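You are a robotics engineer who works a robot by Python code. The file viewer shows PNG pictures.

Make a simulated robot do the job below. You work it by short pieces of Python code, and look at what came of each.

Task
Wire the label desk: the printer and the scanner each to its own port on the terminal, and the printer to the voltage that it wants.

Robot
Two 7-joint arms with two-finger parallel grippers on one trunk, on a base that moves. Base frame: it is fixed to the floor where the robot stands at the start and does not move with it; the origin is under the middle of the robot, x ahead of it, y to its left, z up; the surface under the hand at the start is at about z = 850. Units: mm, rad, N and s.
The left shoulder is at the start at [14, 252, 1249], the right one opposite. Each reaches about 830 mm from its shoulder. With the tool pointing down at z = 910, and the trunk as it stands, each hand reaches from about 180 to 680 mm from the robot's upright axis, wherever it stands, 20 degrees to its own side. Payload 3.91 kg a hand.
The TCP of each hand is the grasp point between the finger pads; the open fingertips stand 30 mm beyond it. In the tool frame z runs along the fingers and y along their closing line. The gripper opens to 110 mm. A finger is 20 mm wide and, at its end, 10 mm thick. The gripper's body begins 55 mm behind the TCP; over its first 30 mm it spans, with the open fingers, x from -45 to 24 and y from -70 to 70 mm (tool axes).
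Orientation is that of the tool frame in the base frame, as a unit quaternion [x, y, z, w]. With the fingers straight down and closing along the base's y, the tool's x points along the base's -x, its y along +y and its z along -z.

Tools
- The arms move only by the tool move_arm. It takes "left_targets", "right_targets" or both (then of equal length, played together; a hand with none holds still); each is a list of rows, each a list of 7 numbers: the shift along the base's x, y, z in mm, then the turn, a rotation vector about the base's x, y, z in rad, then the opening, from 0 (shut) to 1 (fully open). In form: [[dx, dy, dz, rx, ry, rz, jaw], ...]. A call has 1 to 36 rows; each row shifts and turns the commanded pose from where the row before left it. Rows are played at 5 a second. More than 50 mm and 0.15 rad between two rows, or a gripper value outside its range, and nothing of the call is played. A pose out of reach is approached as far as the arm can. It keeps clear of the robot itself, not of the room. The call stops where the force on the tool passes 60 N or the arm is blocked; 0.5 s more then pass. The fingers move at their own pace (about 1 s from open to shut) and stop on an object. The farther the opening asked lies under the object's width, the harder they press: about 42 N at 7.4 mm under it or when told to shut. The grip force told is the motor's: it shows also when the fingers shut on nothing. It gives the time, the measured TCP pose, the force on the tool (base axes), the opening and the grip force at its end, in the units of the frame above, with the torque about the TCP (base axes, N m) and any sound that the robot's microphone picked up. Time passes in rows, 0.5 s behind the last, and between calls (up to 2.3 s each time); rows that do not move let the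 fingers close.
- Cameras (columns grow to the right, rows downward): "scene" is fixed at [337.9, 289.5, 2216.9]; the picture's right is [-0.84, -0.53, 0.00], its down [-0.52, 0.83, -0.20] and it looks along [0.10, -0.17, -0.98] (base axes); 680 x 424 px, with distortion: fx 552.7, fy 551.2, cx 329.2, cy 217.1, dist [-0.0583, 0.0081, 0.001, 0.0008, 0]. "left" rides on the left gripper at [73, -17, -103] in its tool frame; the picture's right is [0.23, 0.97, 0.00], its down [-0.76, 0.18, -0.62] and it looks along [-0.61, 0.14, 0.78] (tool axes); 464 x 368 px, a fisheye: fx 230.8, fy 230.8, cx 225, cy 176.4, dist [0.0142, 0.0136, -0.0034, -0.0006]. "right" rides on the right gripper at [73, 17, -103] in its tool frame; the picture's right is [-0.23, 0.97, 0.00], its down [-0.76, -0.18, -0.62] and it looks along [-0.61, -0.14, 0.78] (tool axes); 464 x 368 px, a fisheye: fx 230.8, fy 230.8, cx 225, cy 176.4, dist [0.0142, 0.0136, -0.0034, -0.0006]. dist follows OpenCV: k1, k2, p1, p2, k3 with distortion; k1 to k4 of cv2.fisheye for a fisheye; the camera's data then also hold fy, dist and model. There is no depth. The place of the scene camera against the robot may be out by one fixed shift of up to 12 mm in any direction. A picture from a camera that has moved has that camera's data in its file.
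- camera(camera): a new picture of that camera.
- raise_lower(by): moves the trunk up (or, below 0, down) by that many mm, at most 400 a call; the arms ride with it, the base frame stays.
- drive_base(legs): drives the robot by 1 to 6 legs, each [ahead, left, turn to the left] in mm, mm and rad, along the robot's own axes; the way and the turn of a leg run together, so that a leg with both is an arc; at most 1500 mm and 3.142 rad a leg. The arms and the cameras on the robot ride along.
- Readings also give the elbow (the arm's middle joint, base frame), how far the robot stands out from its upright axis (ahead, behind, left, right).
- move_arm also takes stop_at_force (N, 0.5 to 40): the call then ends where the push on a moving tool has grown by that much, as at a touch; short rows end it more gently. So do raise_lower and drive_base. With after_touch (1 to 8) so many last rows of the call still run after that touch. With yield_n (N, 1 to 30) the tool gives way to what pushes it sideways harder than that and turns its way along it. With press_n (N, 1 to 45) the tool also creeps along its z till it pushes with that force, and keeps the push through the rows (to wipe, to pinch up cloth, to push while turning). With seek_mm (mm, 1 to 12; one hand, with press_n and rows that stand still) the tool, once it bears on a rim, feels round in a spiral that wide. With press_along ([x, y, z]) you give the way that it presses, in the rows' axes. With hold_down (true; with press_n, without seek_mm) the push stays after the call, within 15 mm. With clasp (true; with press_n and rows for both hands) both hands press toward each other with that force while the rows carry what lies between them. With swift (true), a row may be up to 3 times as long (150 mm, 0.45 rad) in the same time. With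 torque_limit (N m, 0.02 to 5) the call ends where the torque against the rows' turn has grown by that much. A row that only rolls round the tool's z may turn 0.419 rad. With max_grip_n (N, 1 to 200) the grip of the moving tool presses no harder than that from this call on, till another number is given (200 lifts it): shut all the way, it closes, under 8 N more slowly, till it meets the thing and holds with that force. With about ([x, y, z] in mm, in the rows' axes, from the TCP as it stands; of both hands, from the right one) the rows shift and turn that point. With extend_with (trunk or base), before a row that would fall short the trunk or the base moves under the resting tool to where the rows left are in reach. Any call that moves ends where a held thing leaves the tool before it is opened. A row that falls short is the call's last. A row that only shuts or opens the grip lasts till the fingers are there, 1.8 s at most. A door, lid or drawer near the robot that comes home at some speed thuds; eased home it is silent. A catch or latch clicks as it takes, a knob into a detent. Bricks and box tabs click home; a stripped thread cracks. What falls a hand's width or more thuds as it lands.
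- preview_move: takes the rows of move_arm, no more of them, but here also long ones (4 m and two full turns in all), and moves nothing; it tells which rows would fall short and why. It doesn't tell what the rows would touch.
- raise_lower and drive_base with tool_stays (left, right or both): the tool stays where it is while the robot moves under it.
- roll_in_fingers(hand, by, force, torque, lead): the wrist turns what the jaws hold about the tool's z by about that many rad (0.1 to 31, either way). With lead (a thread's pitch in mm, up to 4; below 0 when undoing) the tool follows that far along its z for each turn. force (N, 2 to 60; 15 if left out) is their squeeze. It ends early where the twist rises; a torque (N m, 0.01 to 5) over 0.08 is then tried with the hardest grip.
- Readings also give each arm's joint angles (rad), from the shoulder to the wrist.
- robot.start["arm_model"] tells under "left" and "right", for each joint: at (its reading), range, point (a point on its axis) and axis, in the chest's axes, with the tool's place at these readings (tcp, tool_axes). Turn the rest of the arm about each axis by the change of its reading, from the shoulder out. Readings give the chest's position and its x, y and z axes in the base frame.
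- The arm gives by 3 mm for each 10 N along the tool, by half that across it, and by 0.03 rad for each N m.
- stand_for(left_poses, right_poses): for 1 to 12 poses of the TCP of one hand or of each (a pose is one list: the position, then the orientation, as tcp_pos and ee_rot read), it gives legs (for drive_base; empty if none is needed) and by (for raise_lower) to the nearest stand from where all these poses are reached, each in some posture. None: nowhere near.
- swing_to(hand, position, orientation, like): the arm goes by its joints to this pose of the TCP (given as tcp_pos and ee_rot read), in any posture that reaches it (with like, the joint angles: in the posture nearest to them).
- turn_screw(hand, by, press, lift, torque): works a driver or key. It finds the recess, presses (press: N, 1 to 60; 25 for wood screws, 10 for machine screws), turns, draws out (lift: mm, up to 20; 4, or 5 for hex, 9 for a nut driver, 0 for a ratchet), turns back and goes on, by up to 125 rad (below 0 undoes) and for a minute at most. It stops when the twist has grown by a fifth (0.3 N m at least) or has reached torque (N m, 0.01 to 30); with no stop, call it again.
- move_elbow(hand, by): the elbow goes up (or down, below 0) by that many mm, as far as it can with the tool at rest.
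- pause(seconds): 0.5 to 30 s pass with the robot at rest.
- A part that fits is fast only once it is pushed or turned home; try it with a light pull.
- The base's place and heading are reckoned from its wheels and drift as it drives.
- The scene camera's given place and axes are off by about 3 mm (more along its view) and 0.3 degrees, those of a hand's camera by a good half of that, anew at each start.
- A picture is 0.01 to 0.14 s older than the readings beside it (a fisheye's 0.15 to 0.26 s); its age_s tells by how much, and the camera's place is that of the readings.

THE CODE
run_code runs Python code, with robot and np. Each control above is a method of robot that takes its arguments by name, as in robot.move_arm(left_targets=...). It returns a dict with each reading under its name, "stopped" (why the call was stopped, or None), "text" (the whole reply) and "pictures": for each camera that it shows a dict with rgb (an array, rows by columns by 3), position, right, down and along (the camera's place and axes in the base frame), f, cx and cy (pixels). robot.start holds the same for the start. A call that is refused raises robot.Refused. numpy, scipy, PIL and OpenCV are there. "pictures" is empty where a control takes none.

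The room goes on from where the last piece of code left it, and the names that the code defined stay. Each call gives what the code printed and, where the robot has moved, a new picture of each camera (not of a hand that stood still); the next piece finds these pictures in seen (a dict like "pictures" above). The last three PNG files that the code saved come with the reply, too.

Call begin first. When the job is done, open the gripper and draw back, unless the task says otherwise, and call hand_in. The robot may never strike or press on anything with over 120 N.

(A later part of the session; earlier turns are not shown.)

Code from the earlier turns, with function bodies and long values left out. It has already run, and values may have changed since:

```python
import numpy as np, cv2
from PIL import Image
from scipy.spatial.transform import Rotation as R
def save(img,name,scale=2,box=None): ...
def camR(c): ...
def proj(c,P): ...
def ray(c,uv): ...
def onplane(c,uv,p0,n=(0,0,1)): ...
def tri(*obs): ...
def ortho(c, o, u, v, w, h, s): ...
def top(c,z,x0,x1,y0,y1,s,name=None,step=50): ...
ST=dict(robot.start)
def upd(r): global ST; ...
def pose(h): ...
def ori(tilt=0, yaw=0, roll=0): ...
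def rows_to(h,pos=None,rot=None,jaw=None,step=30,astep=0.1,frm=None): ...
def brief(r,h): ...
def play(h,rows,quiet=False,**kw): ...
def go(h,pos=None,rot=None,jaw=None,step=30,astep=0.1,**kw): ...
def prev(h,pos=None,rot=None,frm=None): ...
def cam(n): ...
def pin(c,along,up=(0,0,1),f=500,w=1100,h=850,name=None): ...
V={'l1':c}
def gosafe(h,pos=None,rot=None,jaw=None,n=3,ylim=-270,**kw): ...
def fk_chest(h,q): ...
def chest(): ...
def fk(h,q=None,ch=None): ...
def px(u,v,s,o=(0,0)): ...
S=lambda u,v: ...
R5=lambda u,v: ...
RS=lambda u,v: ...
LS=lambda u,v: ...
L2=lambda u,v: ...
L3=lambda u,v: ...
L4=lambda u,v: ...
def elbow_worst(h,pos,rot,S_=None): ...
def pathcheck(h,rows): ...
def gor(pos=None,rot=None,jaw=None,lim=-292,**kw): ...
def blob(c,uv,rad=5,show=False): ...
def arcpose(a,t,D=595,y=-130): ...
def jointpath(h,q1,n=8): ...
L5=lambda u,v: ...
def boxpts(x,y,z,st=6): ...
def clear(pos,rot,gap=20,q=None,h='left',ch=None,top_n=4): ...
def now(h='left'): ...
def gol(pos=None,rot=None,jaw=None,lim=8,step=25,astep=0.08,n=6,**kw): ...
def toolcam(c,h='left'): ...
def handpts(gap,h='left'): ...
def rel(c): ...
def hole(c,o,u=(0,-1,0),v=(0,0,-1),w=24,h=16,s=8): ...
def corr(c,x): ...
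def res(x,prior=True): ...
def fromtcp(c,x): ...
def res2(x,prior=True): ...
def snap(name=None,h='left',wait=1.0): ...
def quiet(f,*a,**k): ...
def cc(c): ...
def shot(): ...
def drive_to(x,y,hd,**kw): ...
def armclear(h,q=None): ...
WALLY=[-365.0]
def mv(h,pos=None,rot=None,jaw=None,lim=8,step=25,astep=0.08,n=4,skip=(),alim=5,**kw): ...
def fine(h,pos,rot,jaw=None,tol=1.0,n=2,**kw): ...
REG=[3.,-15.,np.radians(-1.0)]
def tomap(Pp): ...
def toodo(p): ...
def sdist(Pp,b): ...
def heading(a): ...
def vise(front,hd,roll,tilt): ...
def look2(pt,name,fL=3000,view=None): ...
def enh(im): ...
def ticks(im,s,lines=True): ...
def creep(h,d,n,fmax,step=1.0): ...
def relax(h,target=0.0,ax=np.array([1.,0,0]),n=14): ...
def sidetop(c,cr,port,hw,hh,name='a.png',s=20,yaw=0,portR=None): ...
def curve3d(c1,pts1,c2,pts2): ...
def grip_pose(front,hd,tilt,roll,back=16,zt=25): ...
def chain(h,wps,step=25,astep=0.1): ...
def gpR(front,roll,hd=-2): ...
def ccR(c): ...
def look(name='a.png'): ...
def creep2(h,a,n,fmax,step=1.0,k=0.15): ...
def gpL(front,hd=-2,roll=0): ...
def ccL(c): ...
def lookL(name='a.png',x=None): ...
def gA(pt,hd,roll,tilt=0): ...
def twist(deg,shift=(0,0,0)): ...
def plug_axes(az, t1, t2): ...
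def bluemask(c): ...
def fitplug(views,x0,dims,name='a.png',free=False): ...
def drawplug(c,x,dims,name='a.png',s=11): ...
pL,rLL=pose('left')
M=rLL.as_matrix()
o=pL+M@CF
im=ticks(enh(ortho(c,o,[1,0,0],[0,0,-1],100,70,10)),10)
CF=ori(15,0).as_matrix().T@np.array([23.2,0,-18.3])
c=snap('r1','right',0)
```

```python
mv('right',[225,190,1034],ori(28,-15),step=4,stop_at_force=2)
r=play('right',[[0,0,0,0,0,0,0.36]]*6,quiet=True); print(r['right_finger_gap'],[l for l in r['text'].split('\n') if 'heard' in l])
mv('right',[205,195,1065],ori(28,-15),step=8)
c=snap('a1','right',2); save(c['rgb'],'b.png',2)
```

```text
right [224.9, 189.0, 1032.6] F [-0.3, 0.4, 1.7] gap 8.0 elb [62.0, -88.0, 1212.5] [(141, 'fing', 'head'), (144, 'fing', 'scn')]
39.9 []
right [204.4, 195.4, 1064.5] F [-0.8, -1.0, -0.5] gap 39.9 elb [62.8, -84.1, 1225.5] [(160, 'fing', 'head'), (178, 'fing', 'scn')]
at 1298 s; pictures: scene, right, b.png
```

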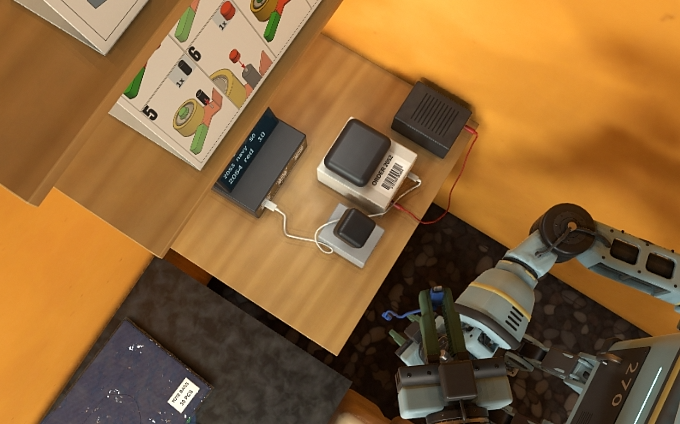

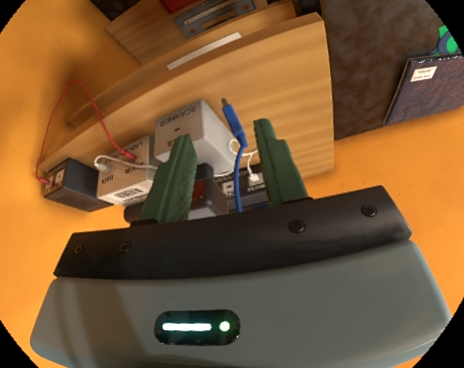

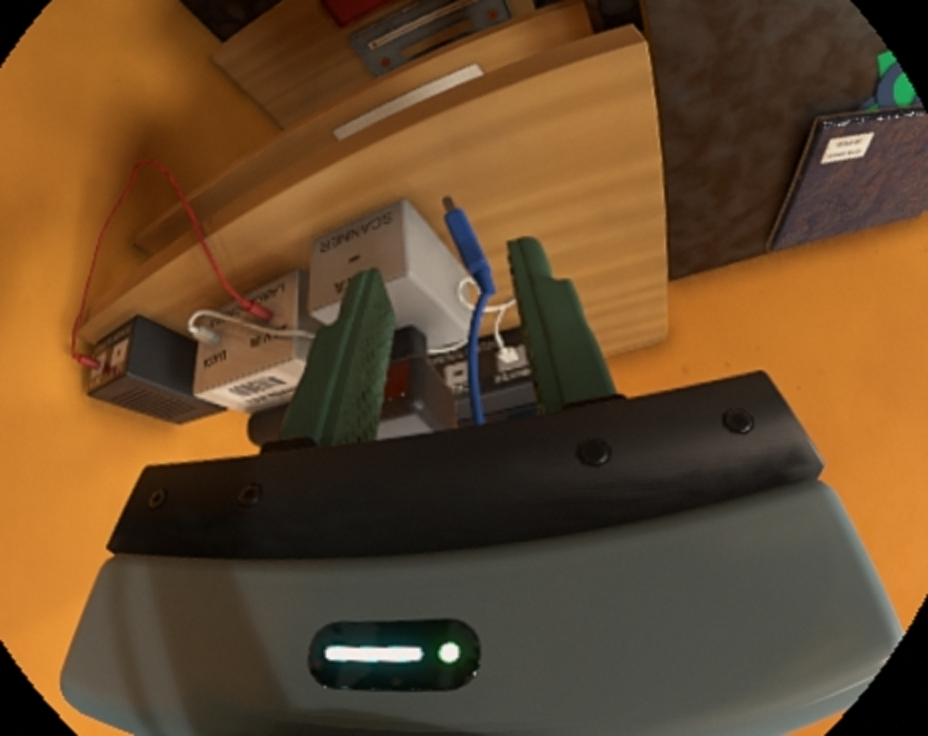

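```python
wps=[([190,185,1075],ori(28,-15)),([205,95,1075],ori(35,30)),([230,80,1060],ori(65,70,0)),([232,80,1040],ori(80,75,90)),([235,90,1010],ori(88,75,179.9))]
print(chain('right',wps,astep=0.2))
wps2=wps[:3]+[([232,80,1040],ori(80,75,-90)),([235,90,1010],ori(88,75,-179.9))]
print(chain('right',wps2,astep=0.2))
```

```text
([1, 5, 10, 18, 26], 'every row is in reach', -321)
([1, 5, 10, 19, 27], 'every row is in reach', -324)
at 1298 s; pictures: scene
```

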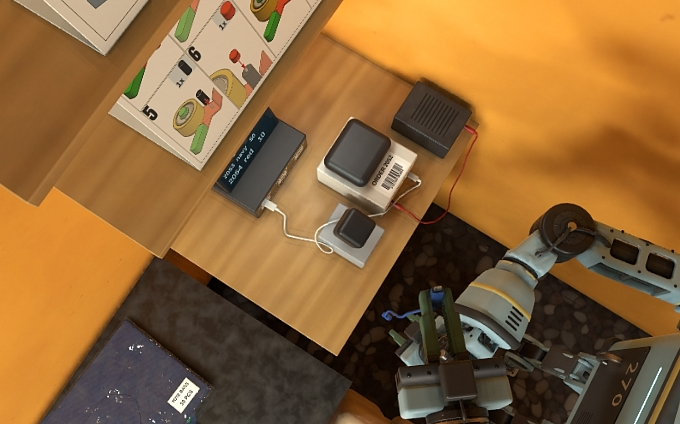

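```python
WALLY[0]=-370
mv('right',[185,190,1078],ori(28,-15),step=10)
mv('right',[195,130,1080],ori(30,10),step=12)
mv('left',[265,272,1590],ori(75,-55),step=6)
wps=[([235,155,1075],ori(40,40)),([255,150,1060],ori(65,70,0)),([255,150,1040],ori(80,75,90)),([255,160,1005],ori(88,75,179.9))]
print(chain('right',wps,astep=0.2))
for p_,r_ in wps: mv('right',p_,r_,step=15,astep=0.1)
print(ST['right_joint angles'])
c=snap('a2','right',2); save(c['rgb'],'b.png',2)
```

```text
right [185.0, 190.3, 1077.8] F [0.0, 0.3, 0.0] gap 39.9 elb [63.4, -96.3, 1233.8] [(177, 'fing', 'head'), (188, 'upper', 'wallR')]
right [195.9, 130.1, 1078.2] F [0.4, 0.2, 0.1] gap 39.9 elb [52.5, -193.5, 1237.0] [(111, 'fore', 'wallR'), (116, 'upper', 'wallR')]
left [262.2, 271.2, 1587.9] F [-0.5, 0.4, -1.5] gap 12.7 elb [21.7, 520.6, 1378.5] [(238, 'upper', 'chair'), (309, 'fing', 'shelf')]
([3, 7, 15, 23], 'every row is in reach', -262)
right [237.0, 155.3, 1074.9] F [-0.4, 1.5, 0.8] gap 39.9 elb [45.1, -214.9, 1221.3] [(87, 'fore', 'wallR'), (92, 'upper', 'wallR')]
right [255.2, 149.7, 1060.3] F [0.8, 0.1, 0.8] gap 39.9 elb [18.3, -262.0, 1171.3] [(40, 'fore', 'wallR'), (45, 'upper', 'wallR')]
right [254.1, 147.9, 1039.6] F [-1.1, 0.0, -0.1] gap 39.9 elb [-4.8, -253.0, 1104.9] [(47, 'fore', 'wallR'), (52, 'upper', 'wallR')]
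right [254.7, 161.9, 1002.8] F [-0.7, 0.3, 0.3] gap 39.9 elb [-29.1, -216.4, 1045.5] [(59, 'body', 'scn'), (71, 'body', 'head')]
[0.963, 0.389, -1.089, 1.321, 2.47, -0.545, 1.513]
at 1324 s; pictures: scene, right, left, b.png
```

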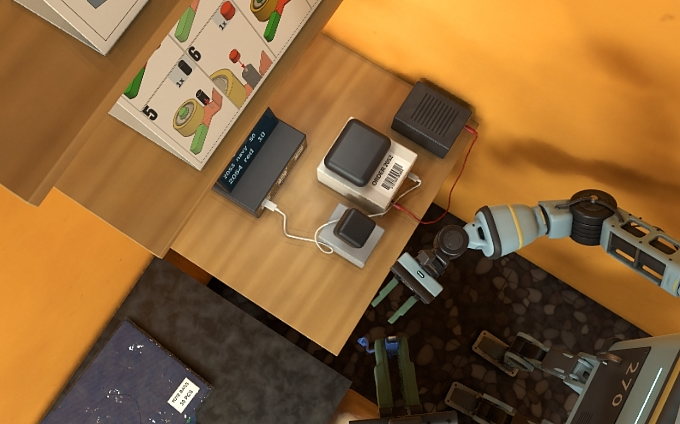

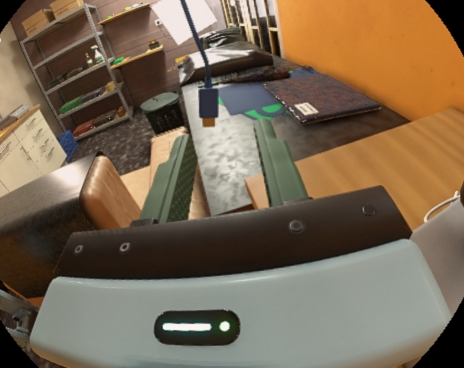

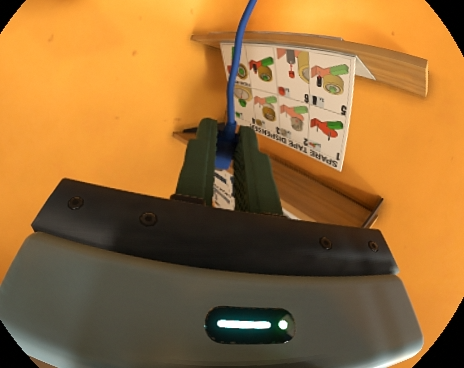

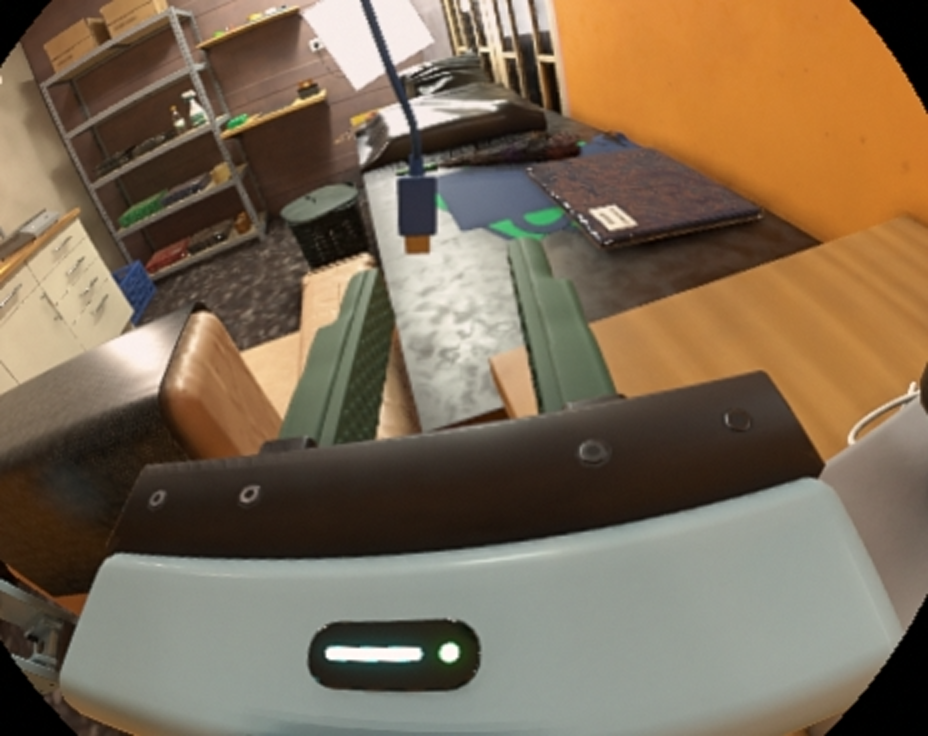

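```python
c=ccR(V['a2']); Pa=onplane(c,(208.5,117),[278,258,0],heading(75)); print(Pa)
for nm,hd in (('a3',100),('a4',48)):
    rt=ori(88,hd,180); mv('right',Pa+[0,0,15]-72*rt.as_matrix()[:,2],rt,step=12,astep=0.08); snap(nm,'right',1)
Image.fromarray(np.hstack([cv2.resize(enh(V[k]['rgb'][70:160,180:245]),None,fx=7,fy=7,interpolation=cv2.INTER_CUBIC) for k in('a2','a3','a4')])).save('a.png'); print(ST['right_joint angles'])
```

```text
[265.77351493 261.2760768  992.18666676]
NOT MOVED, hand clearance (-3, 'wrist', 'head')
Traceback (most recent call last):
  File "code185", line 3, in <module>
    rt=ori(88,hd,180); mv('right',Pa+[0,0,15]-72*rt.as_matrix()[:,2],rt,step=12,astep=0.08); snap(nm,'right',1)
                       ~~^^^^^^^^^^^^^^^^^^^^^^^^^^^^^^^^^^^^^^^^^^^^^^^^^^^^^^^^^^^^^^^^^^
  File "code52", line 12, in mv
    if worst[0]<lim: print('NOT MOVED, hand clearance',worst); raise RuntimeError('clearance')
                                                               ^^^^^^^^^^^^^^^^^^^^^^^^^^^^^^^
RuntimeError: clearance
at 1324 s; pictures: none, as the robot has not moved
```

```python
for nm,hd in (('a3',84),('a4',45)):
    rt=ori(88,hd,180); mv('right',Pa+[0,0,15]-72*rt.as_matrix()[:,2],rt,step=12,astep=0.08); snap(nm,'right',1); print(ST['right_joint angles'])
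Image.fromarray(np.hstack([cv2.resize(enh(V[k]['rgb'][70:160,185:250]),None,fx=7,fy=7,interpolation=cv2.INTER_CUBIC) for k in('a2','a3','a4')])).save('a.png')
```

```text
right [258.6, 190.9, 1008.7] F [0.1, -0.4, 0.4] gap 39.9 elb [-7.7, -178.0, 1059.0] [(51, 'body', 'scn'), (56, 'body', 'head')]
[1.038, 0.271, -1.098, 1.129, 2.484, -0.759, 1.496]
right [216.9, 209.1, 1009.8] F [-1.0, -0.2, 0.3] gap 39.9 elb [-28.4, -213.3, 1046.8] [(89, 'fore', 'wallR'), (94, 'upper', 'wallR')]
[1.007, 0.384, -1.426, 1.714, 2.459, 0.489, 1.604]
at 1331 s; pictures: scene, right, a.png
```

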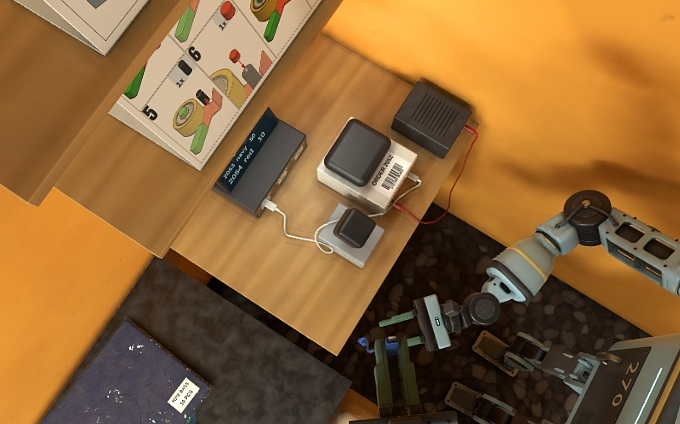

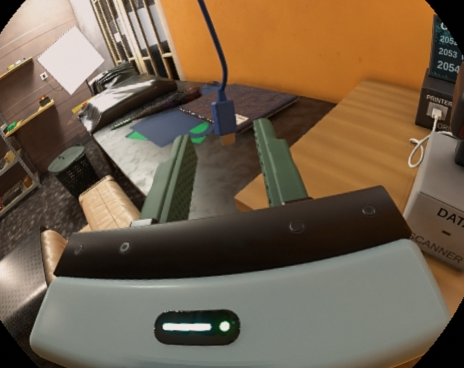

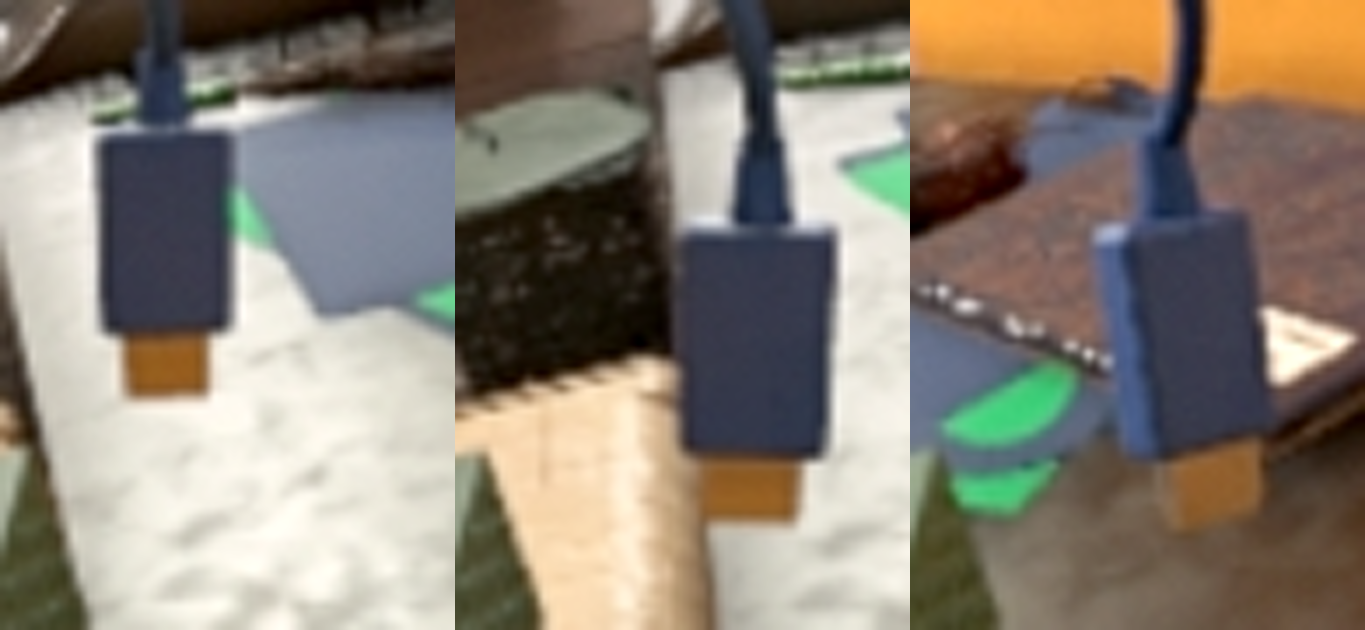

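```python
from scipy.optimize import least_squares
obsA={'a2':(0,[(101,137),(232,135),(105,333),(232,331),(126,397),(208,395)]),'a3':(455,[(680,236),(836,232),(683,455),(828,457),(705,520),(796,520)]),'a4':(910,[(1127,233),(1249,217),(1158,459),(1273,432),(1180,531),(1261,511)])}
def cornersA(x):
    d,n,w=plug_axes(*x[3:6]); f=np.array(x[:3]); W,L,Lt=x[6:9]; T=8.5
    return np.array([f-d*L+w*W/2-n*T/2,f-d*L-w*W/2-n*T/2,f+w*W/2-n*T/2,f-w*W/2-n*T/2,f+d*Lt+w*6-n*2.25,f+d*Lt-w*6-n*2.25])
def resA(x):
    out=[]
    for i,(k,(o,pts)) in enumerate(obsA.items()):
        uv=(np.array(pts,float)-[o,0]+0.5)/7-0.5+[185,70]
        out+=list((proj(ccR(V[k]),cornersA(x))+x[9+2*i:11+2*i]-uv).ravel())
    return np.r_[out,x[9:]*0.3]
s=least_squares(resA,[*Pa,78,0,0,18,28,10,0,0,0,0,0,0]); xA=s.x; print(xA.round(1),np.abs(s.fun[:36]).max().round(2)); dA,nA,wA=plug_axes(*xA[3:6]); print(dA,nA,wA)
```

```text
[ 2.652e+02  2.602e+02  9.930e+02  8.480e+01  1.450e+01  9.600e+00
  1.700e+01  2.640e+01  9.400e+00  3.000e-01 -7.000e-01 -8.000e-01
 -2.000e-01  1.300e+00  1.000e+00] 0.69
[-0.26406388 -0.1379231  -0.95459284] [ 0.08947839  0.9819515  -0.16662791] [-0.96034571  0.12941584  0.24695679]
at 1331 s; pictures: none, as the robot has not moved
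```

```python
lam=np.radians(2); zA=nA*np.cos(lam)+dA*np.sin(lam); xAx=-dA*np.cos(lam)+nA*np.sin(lam); rA=R.from_matrix(np.c_[xAx,np.cross(zA,xAx),zA]); fA=xA[:3]
pA=fA-17*dA-22*zA
print(chain('right',[(pA-50*zA,rA),(pA,rA)],step=10),clear(pA-50*zA,rA,40,h='right'))
mv('right',pA-50*zA,rA,step=10,astep=0.07)
mv('right',pA,rA,step=8); fine('right',pA,rA); print(ST['right_joint angles'])
c=ccR(snap('a5','right',1)); drawplug(c,xA,(18,8.5,27.5))
```

```text
([8, 14], 'every row is in reach', -230) [(45, 'body', 'head'), (53, 'wrist', 'head'), (66, 'body', 'scn'), (72, 'cam', 'head')]
right [263.6, 193.7, 1024.8] F [0.5, 0.0, -0.6] gap 39.9 elb [19.3, -194.5, 1103.3] [(46, 'body', 'head'), (51, 'fore', 'head')]
right [266.8, 239.8, 1012.6] F [0.3, 0.7, -1.3] gap 39.9 elb [24.3, -146.6, 1098.4] [(44, 'fore', 'head'), (45, 'body', 'head')]
right fine [267.5, 240.5, 1014.4] [0.4, 0.2, -0.3]
[1.216, 0.176, -1.295, 1.044, 2.435, -0.679, 1.904]
at 1339 s; pictures: scene, right, a.png
```

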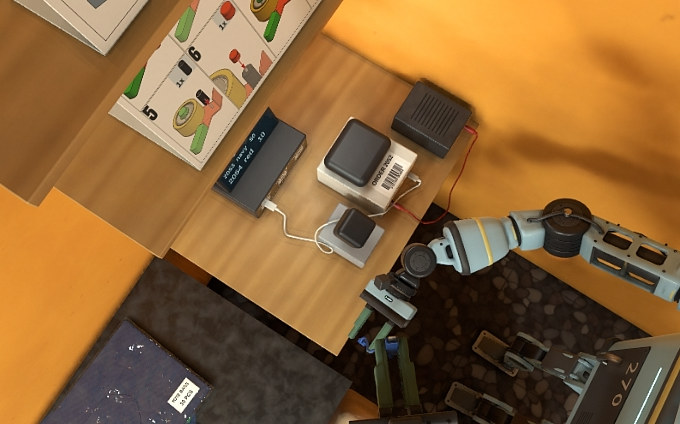

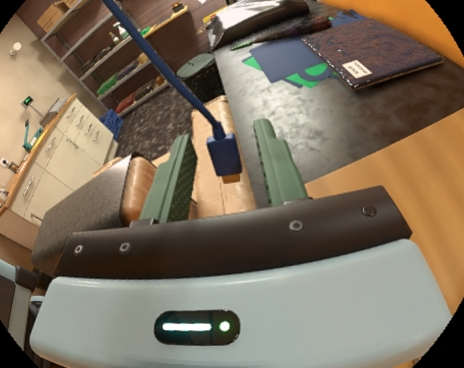

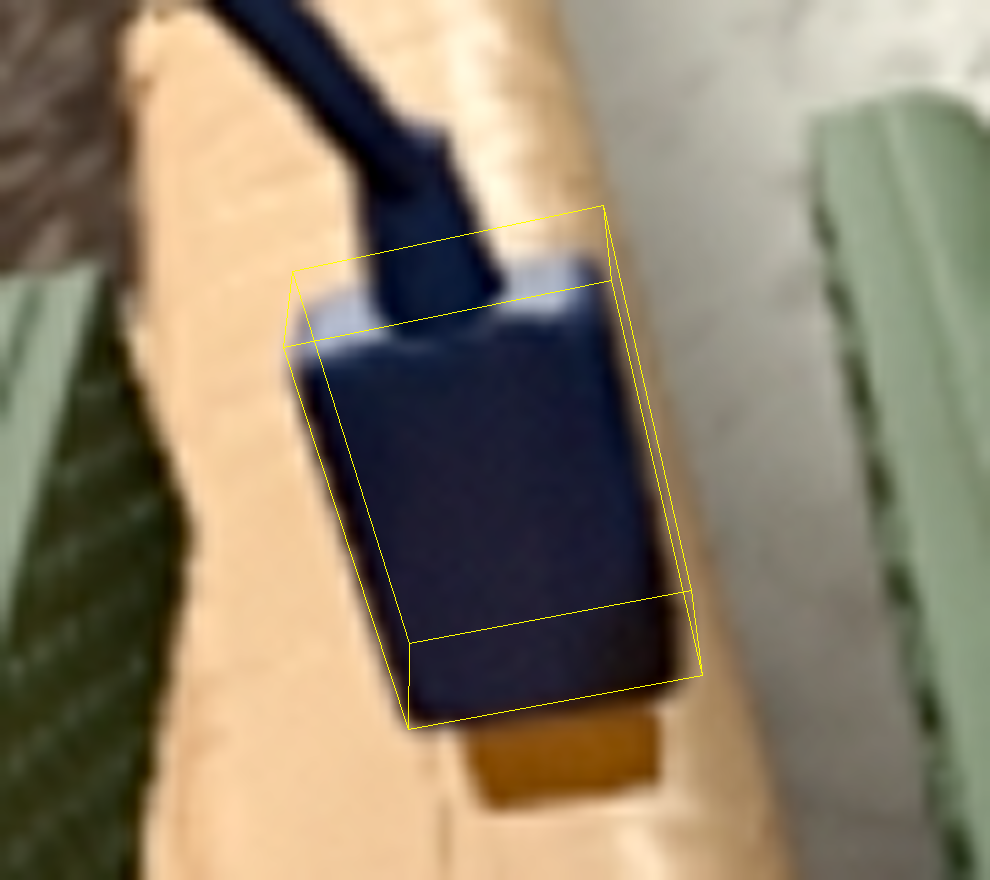

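```python
play('right',[[0,0,0,0,0,0,0.23]]*5,quiet=True,max_grip_n=10)
r=play('right',[[0,0,0,0,0,0,0.0]]*6,quiet=True,max_grip_n=10); print(r['right_finger_gap'],r['right_gripper_force'])
r=play('right',[[0,0,0,0,0,0,0.0]]*4,quiet=True,max_grip_n=42); print(r['right_finger_gap'],r['right_gripper_force'],r['right_wrist_force'])
c=ccR(snap('a6','right',1)); drawplug(c,xA,(18,8.5,27.5))
mv('left',[245,320,1450],ori(60,-45),step=15)
mv('left',[225,370,1250],ori(35,-30),step=15)
cs=cam('scene'); save(cs['rgb'],'b.png',3,(260,200,520,424))
```

```text
17.4 10.9
16.8 41.7 [-0.2, 0.2, -0.5]
left [246.8, 321.7, 1449.7] F [-0.1, 0.5, 0.8] gap 12.7 elb [-5.1, 595.9, 1317.6] [(240, 'upper', 'chair'), (297, 'fore', 'chair')]
left [225.1, 370.2, 1250.1] F [0.2, -0.1, 0.5] gap 12.7 elb [-36.8, 643.1, 1261.7] [(239, 'upper', 'chair'), (243, 'fore', 'chair')]
at 1353 s; pictures: scene, right, left, a.png, b.png
```

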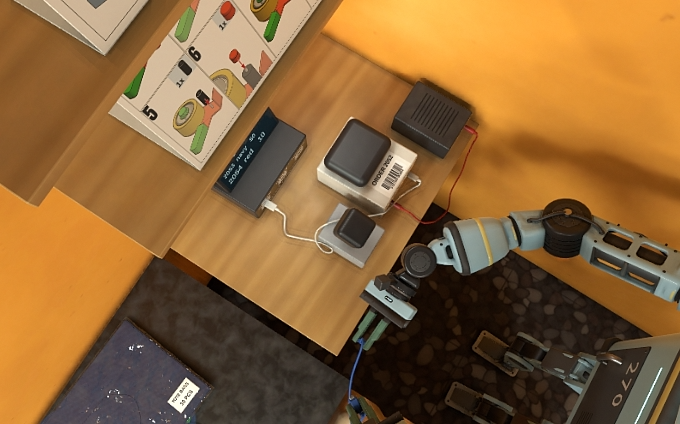

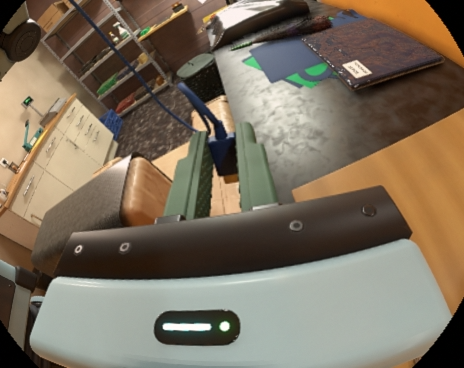

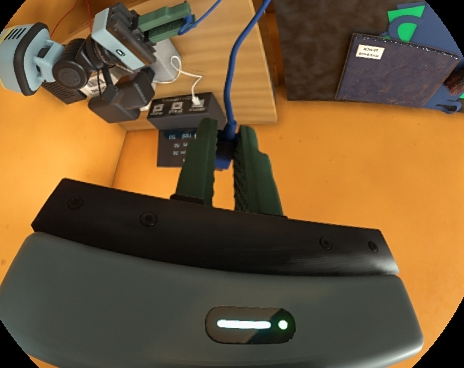

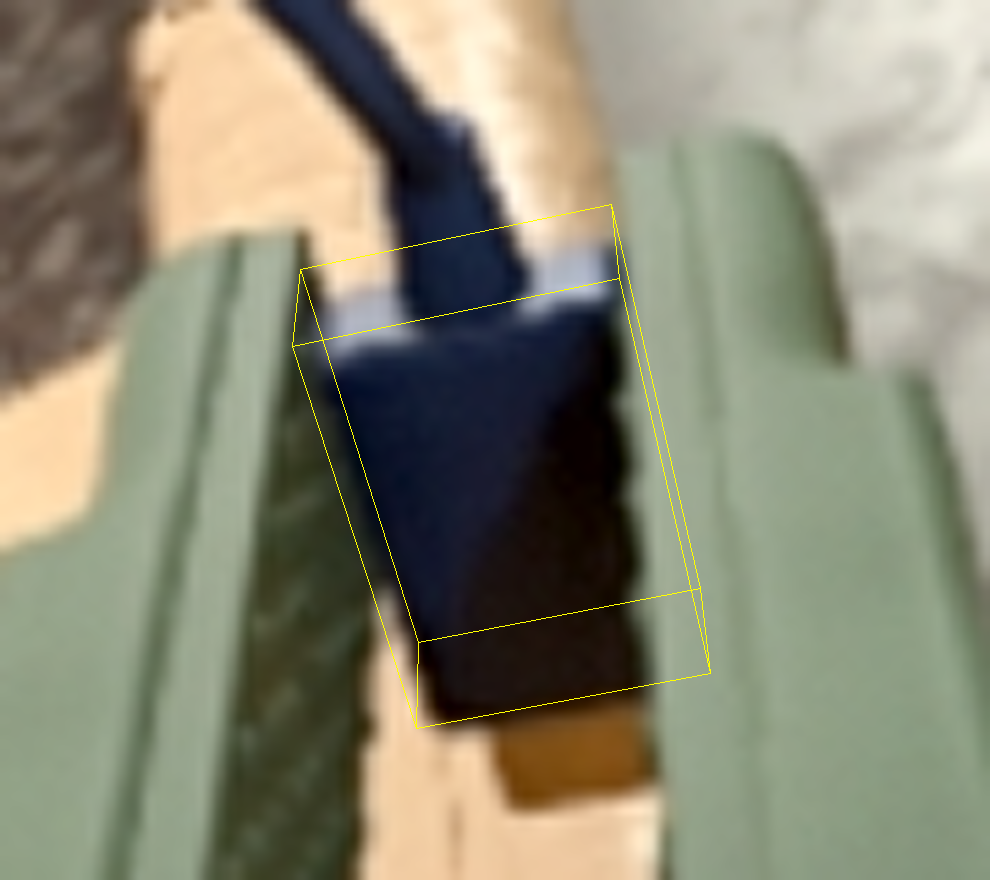

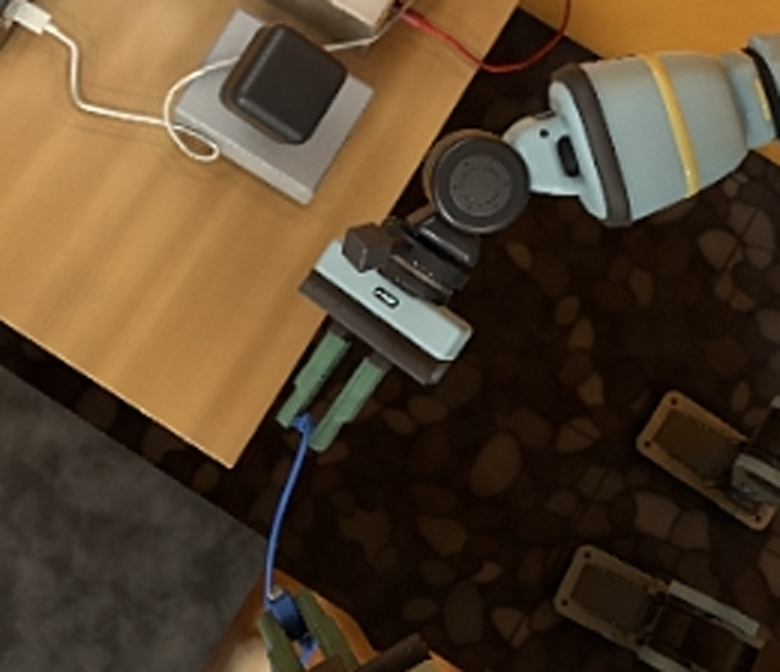

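```python
wps=[([245,190,1070],ori(75,70,90)),([245,160,1110],ori(55,55,0)),([270,130,1170],ori(2,0,0))]
print(chain('right',wps,astep=0.2))
for p_,r_ in wps: mv('right',p_,r_,step=15,astep=0.1)
mv('left',[385,225,1145],ori(55,-62),step=15)
c=snap('m4','left',1); save(c['rgb'],'a.png',2)
pR,rR=pose('right'); o=pR+[17,0,-22]; print(pR,o,c['position'],rR.as_matrix()[:,2])
im=ticks(enh(ortho(cc(c),o,[-1,0,0],[0,0,-1],80,56,12)),12); Image.fromarray(im).save('b.png')
```

```text
([9, 17, 24], 'every row is in reach', -251)
right [245.6, 189.3, 1067.3] F [-0.3, -0.1, -0.9] gap 16.8 elb [14.4, -241.6, 1135.2] [(60, 'fore', 'wallR'), (65, 'upper', 'wallR')]
right [246.2, 160.0, 1111.0] F [-0.1, -0.3, 0.0] gap 16.9 elb [34.0, -249.1, 1247.7] [(53, 'fore', 'wallR'), (58, 'upper', 'wallR')]
right [268.4, 130.9, 1171.0] F [0.1, -0.5, -0.2] gap 16.5 elb [56.7, -96.7, 1328.1] [(132, 'fing', 'head'), (188, 'upper', 'wallR')]
left [383.9, 224.4, 1143.1] F [0.0, 0.1, -0.3] gap 12.7 elb [46.8, 503.1, 1179.5] [(121, 'fing', 'head'), (160, 'fore', 'chair')]
[ 268.7  132.3 1170.6] [ 285.7  132.3 1148.6] [ 309.9  328.  1142.3] [ 0.03597588  0.00606995 -0.99933422]
at 1376 s; pictures: scene, right, left, a.png, b.png
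```

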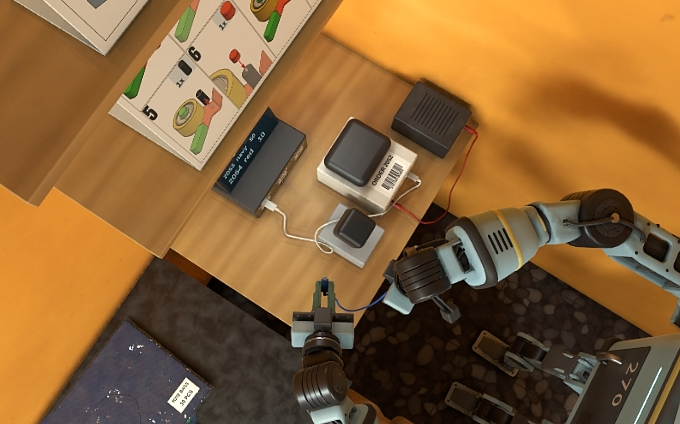

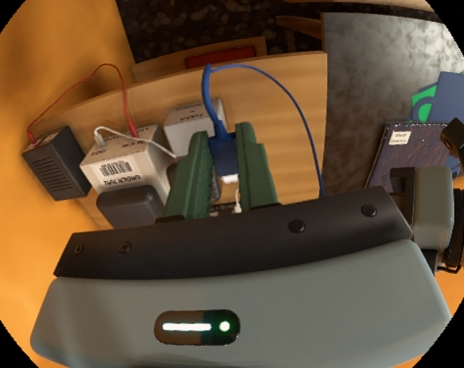

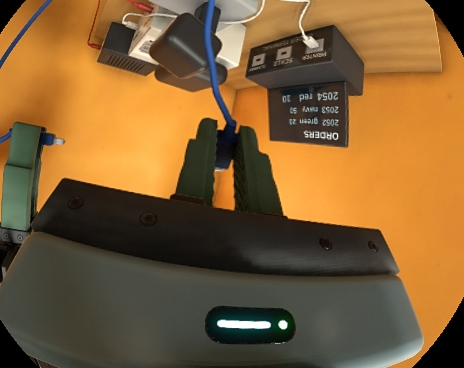

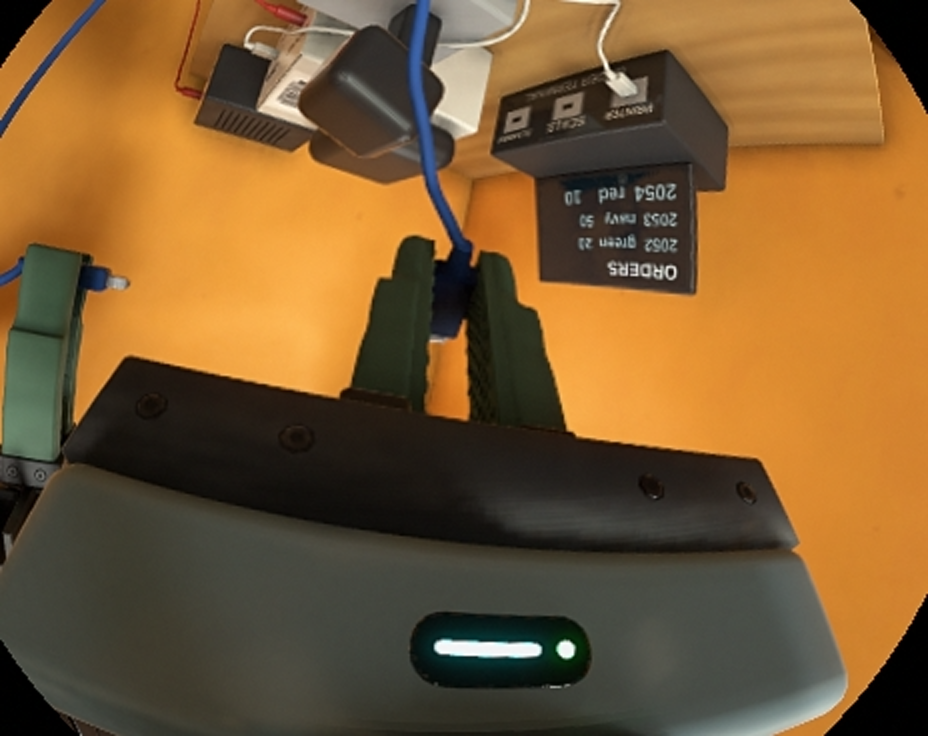

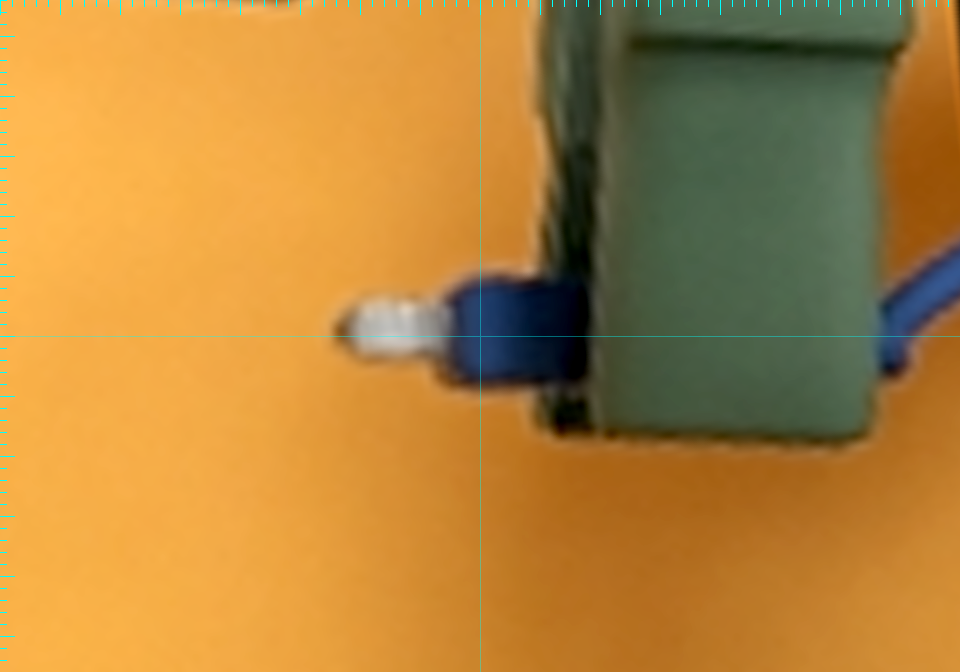

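```python
AF=ori(2,0).as_matrix().T@np.array([19,0,-21.6]); print(AF)
mv('left',[250,330,1230],ori(25,-20),step=20)
mv('right',[265,-30,1250],ori(5,0),step=20)
mv('left',[240,430,1250],ori(20,-15),step=15)
c=snap('l1','left',1); save(c['rgb'],'a.png',2)
c=snap('r1','right',0); save(c['rgb'],'b.png',2)
```

```text
[-18.23459658   0.          22.2499323 ]
left [250.4, 329.9, 1231.3] F [0.0, 0.9, -0.2] gap 12.7 elb [11.2, 589.2, 1276.9] [(239, 'upper', 'chair'), (256, 'fore', 'chair')]
right [264.9, -29.9, 1250.4] F [-0.5, 0.3, -0.2] gap 16.5 elb [24.6, -228.4, 1363.9] [(74, 'fore', 'wallR'), (79, 'upper', 'wallR')]
left [242.6, 431.0, 1249.5] F [-0.6, -0.1, -0.3] gap 12.7 elb [-26.7, 625.0, 1283.2] [(240, 'upper', 'chair'), (265, 'fore', 'chair')]
at 1388 s; pictures: scene, right, left, a.png, b.png
```

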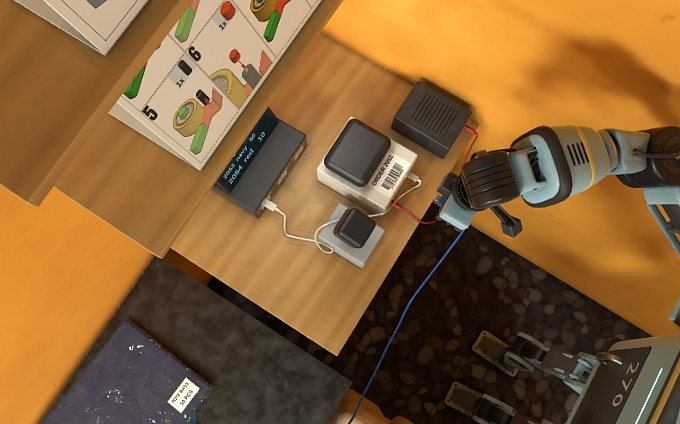

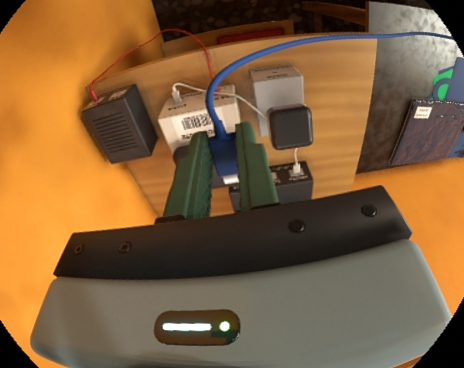

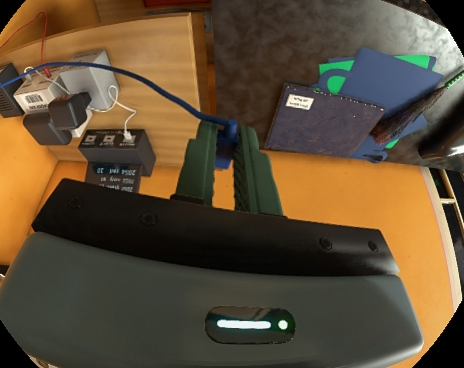

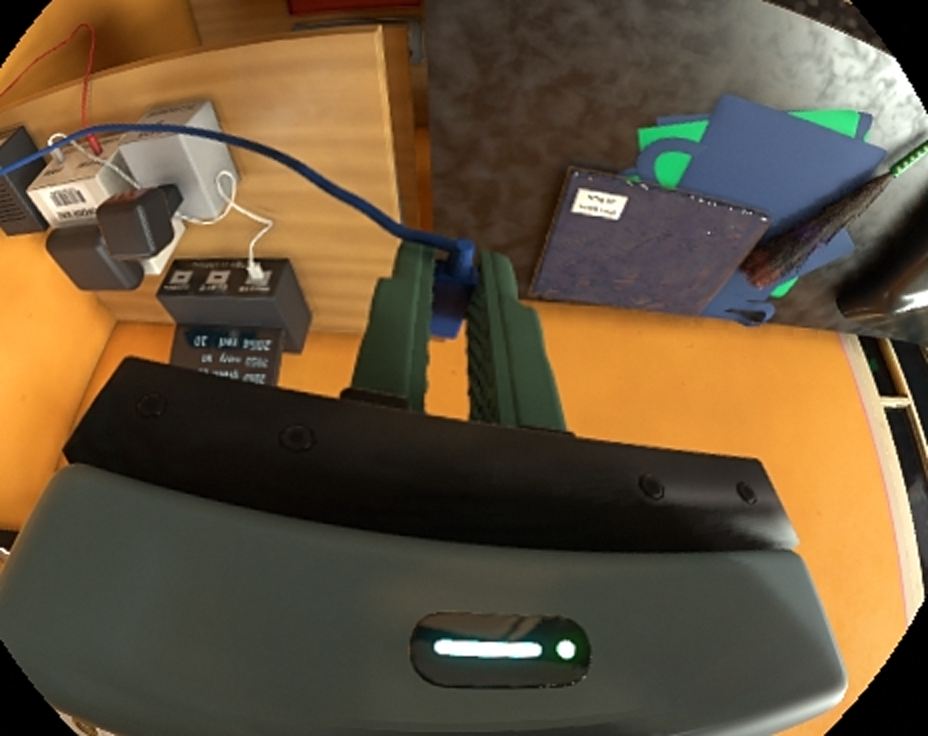

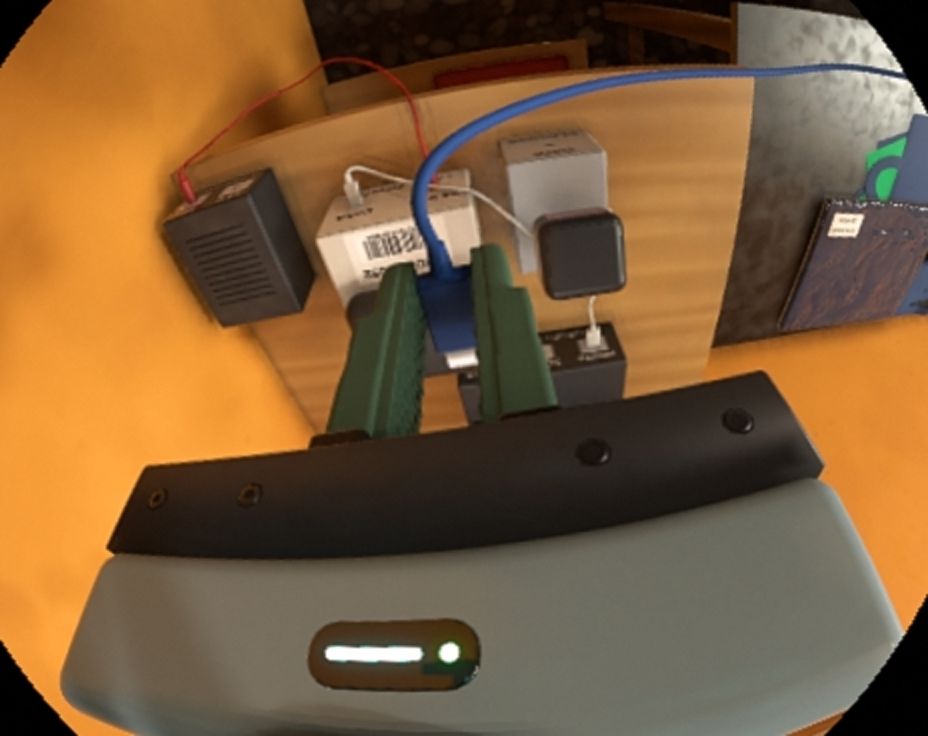

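```python
drive_to(-20,135,-0.02); print(now('right'))
r=upd(robot.raise_lower(by=-92)); print(r['stopped'],r['right_tcp_pos'],r['left_tcp_pos'],r['chest position'],r['right_elbow'],now('right'))
WALLY[0]=-378
mv('right',[570,-30,1085],ori(3,-2),step=15)
mv('left',[520,330,1100],ori(30,-35),step=15)
drive_to(2,135,-0.02)
c=snap('t1','right',1); save(c['rgb'],'b.png',2)
top(ccR(c),935,520,720,-120,180,3,'a.png',step=20); print(pose('right')[0],now('right'))
```

```text
drive None [-6.0, 134.4, -0.019] dt 2.4 [582.0, 280.0, 567.0, 432.0] []
[(11, 'fore', 'shelf'), (14, 'wrist', 'shelf'), (28, 'body', 'shelf'), (73, 'fore', 'wallR')]
None [531.4, -38.6, 1157.8] [512.3, 420.5, 1158.5] [36.2, 133.4, 1161.7] [351.8, -253.7, 1203.3] [(16, 'fore', 'shelf'), (25, 'wrist', 'shelf'), (57, 'fore', 'wallR'), (62, 'upper', 'wallR')]
right [570.3, -31.5, 1083.1] F [0.0, -0.2, 0.1] gap 16.5 elb [352.6, -250.5, 1209.0] [(42, 'fore', 'shelf'), (51, 'wrist', 'shelf')]
left [520.1, 330.1, 1098.8] F [0.1, 0.1, -0.3] gap 12.7 elb [299.5, 615.5, 1115.9] [(132, 'upper', 'chair'), (140, 'fore', 'shelf')]
drive None [3.1, 134.1, -0.024] dt 1.4 [624.0, 285.0, 566.0, 446.0] []
[ 576.5  -31.2 1083.1] [(40, 'fore', 'shelf'), (49, 'wrist', 'shelf'), (61, 'fore', 'wallR'), (62, 'fing', 'lid')]
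at 1399 s; pictures: scene, right, left, b.png, a.png
```

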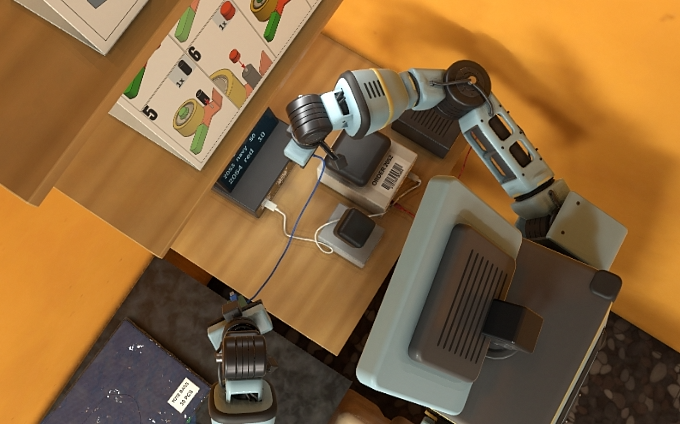

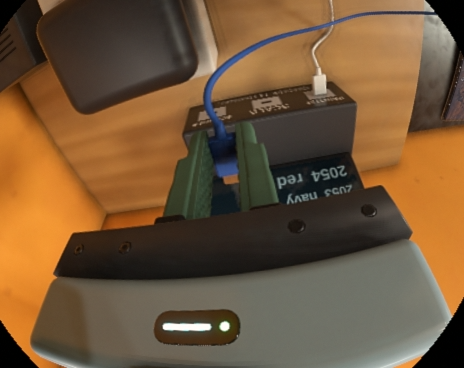

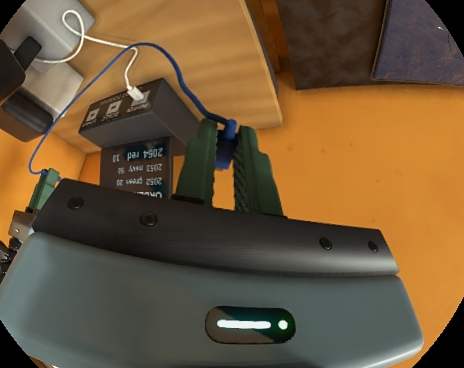

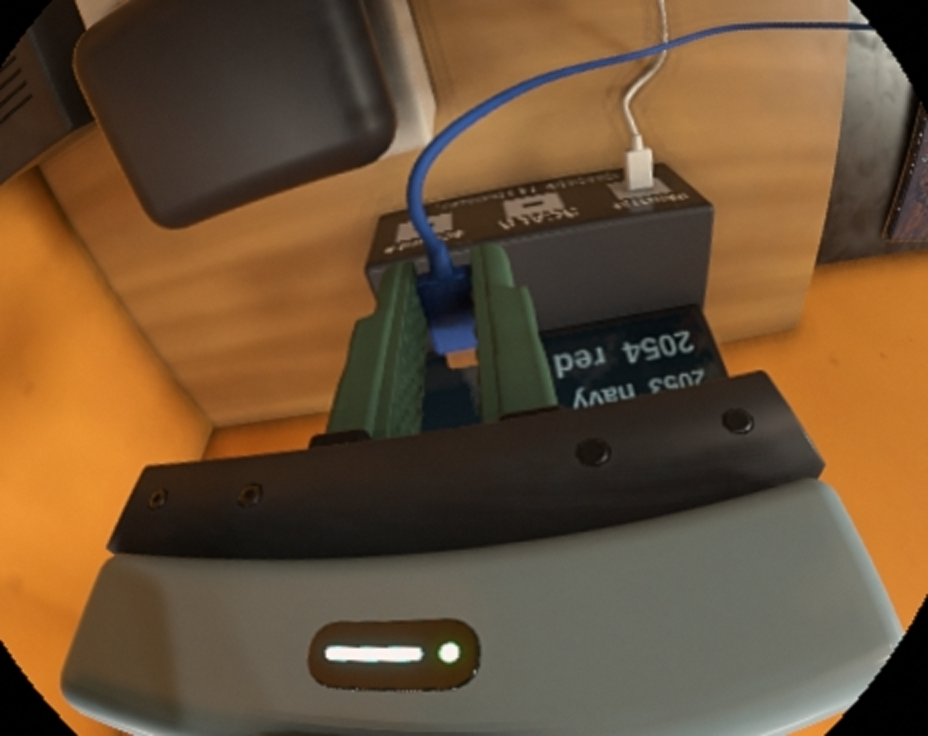

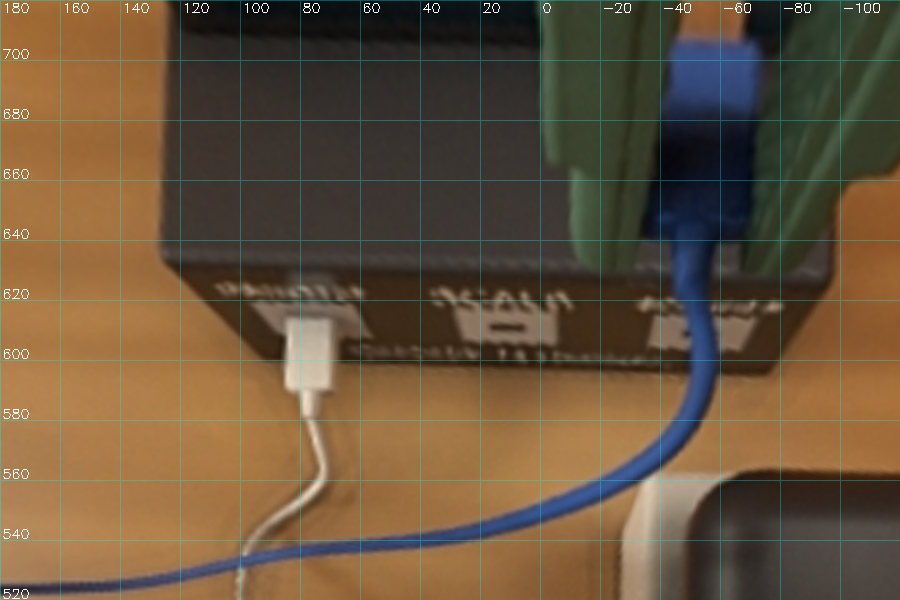

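```python
REG[:]=[-3,-20,np.radians(-1.6)]
aT=heading(-1.7); uT=heading(-91.7); rT=ori(0.3,-1.7)
def gA2(front): return np.array(front)-rT.as_matrix()@AF
for f in ([612,20,895],[611,-59,895],[611,-59,910],[627,-59,895]): print(gA2(f).round(),clear(gA2(f),rT,17,h='right'),elbow_worst('right',gA2(f),rT))
mv('left',[530,270,1080],ori(35,-45),step=15)
mv('right',gA2([608,15,990]),rT,step=12)
mv('right',gA2([611,15,915]),rT,step=10,lim=5)
c=snap('t2','right',1); save(c['rgb'],'b.png',2)
Image.fromarray(ticks(enh(ortho(ccR(c),[627,-59,895],uT,[0,0,-1],70,50,12)),12)).save('a.png')
```

```text
[594.  21. 917.] [(13, 'body', 'lid'), (24, 'body', 'prn'), (27, 'fing', 'term'), (36, 'fing', 'prn')] {'D': 556, 'ymin': -201, 'W': array([ 593.,   21., 1107.])}
[593. -58. 917.] [(13, 'cam', 'lid'), (14, 'body', 'lid'), (23, 'wrist', 'lid'), (24, 'body', 'prn')] {'D': 541, 'ymin': -259, 'W': array([ 592.,  -58., 1107.])}
[593. -58. 932.] [(15, 'body', 'lid'), (25, 'fing', 'prn'), (26, 'fing', 'term'), (28, 'cam', 'lid')] {'D': 540, 'ymin': -260, 'W': array([ 592.,  -58., 1122.])}
[609. -58. 917.] [(10, 'fing', 'term'), (13, 'cam', 'lid'), (27, 'body', 'lid'), (31, 'wrist', 'lid')] {'D': 557, 'ymin': -247, 'W': array([ 608.,  -58., 1107.])}
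left [528.8, 269.5, 1077.4] F [-0.4, -0.1, 0.1] gap 12.7 elb [323.2, 593.2, 1095.8] [(129, 'upper', 'chair'), (146, 'fore', 'shelf')]
right [590.5, 16.3, 1012.3] F [-1.2, 0.1, -0.4] gap 16.5 elb [378.6, -206.5, 1172.5] [(47, 'fing', 'lid'), (48, 'fing', 'prn')]
right [594.5, 15.2, 938.4] F [-0.1, 0.9, 0.9] gap 16.5 elb [378.6, -208.2, 1135.9] [(15, 'body', 'lid'), (26, 'fing', 'term')]
at 1407 s; pictures: scene, right, left, b.png, a.png
```

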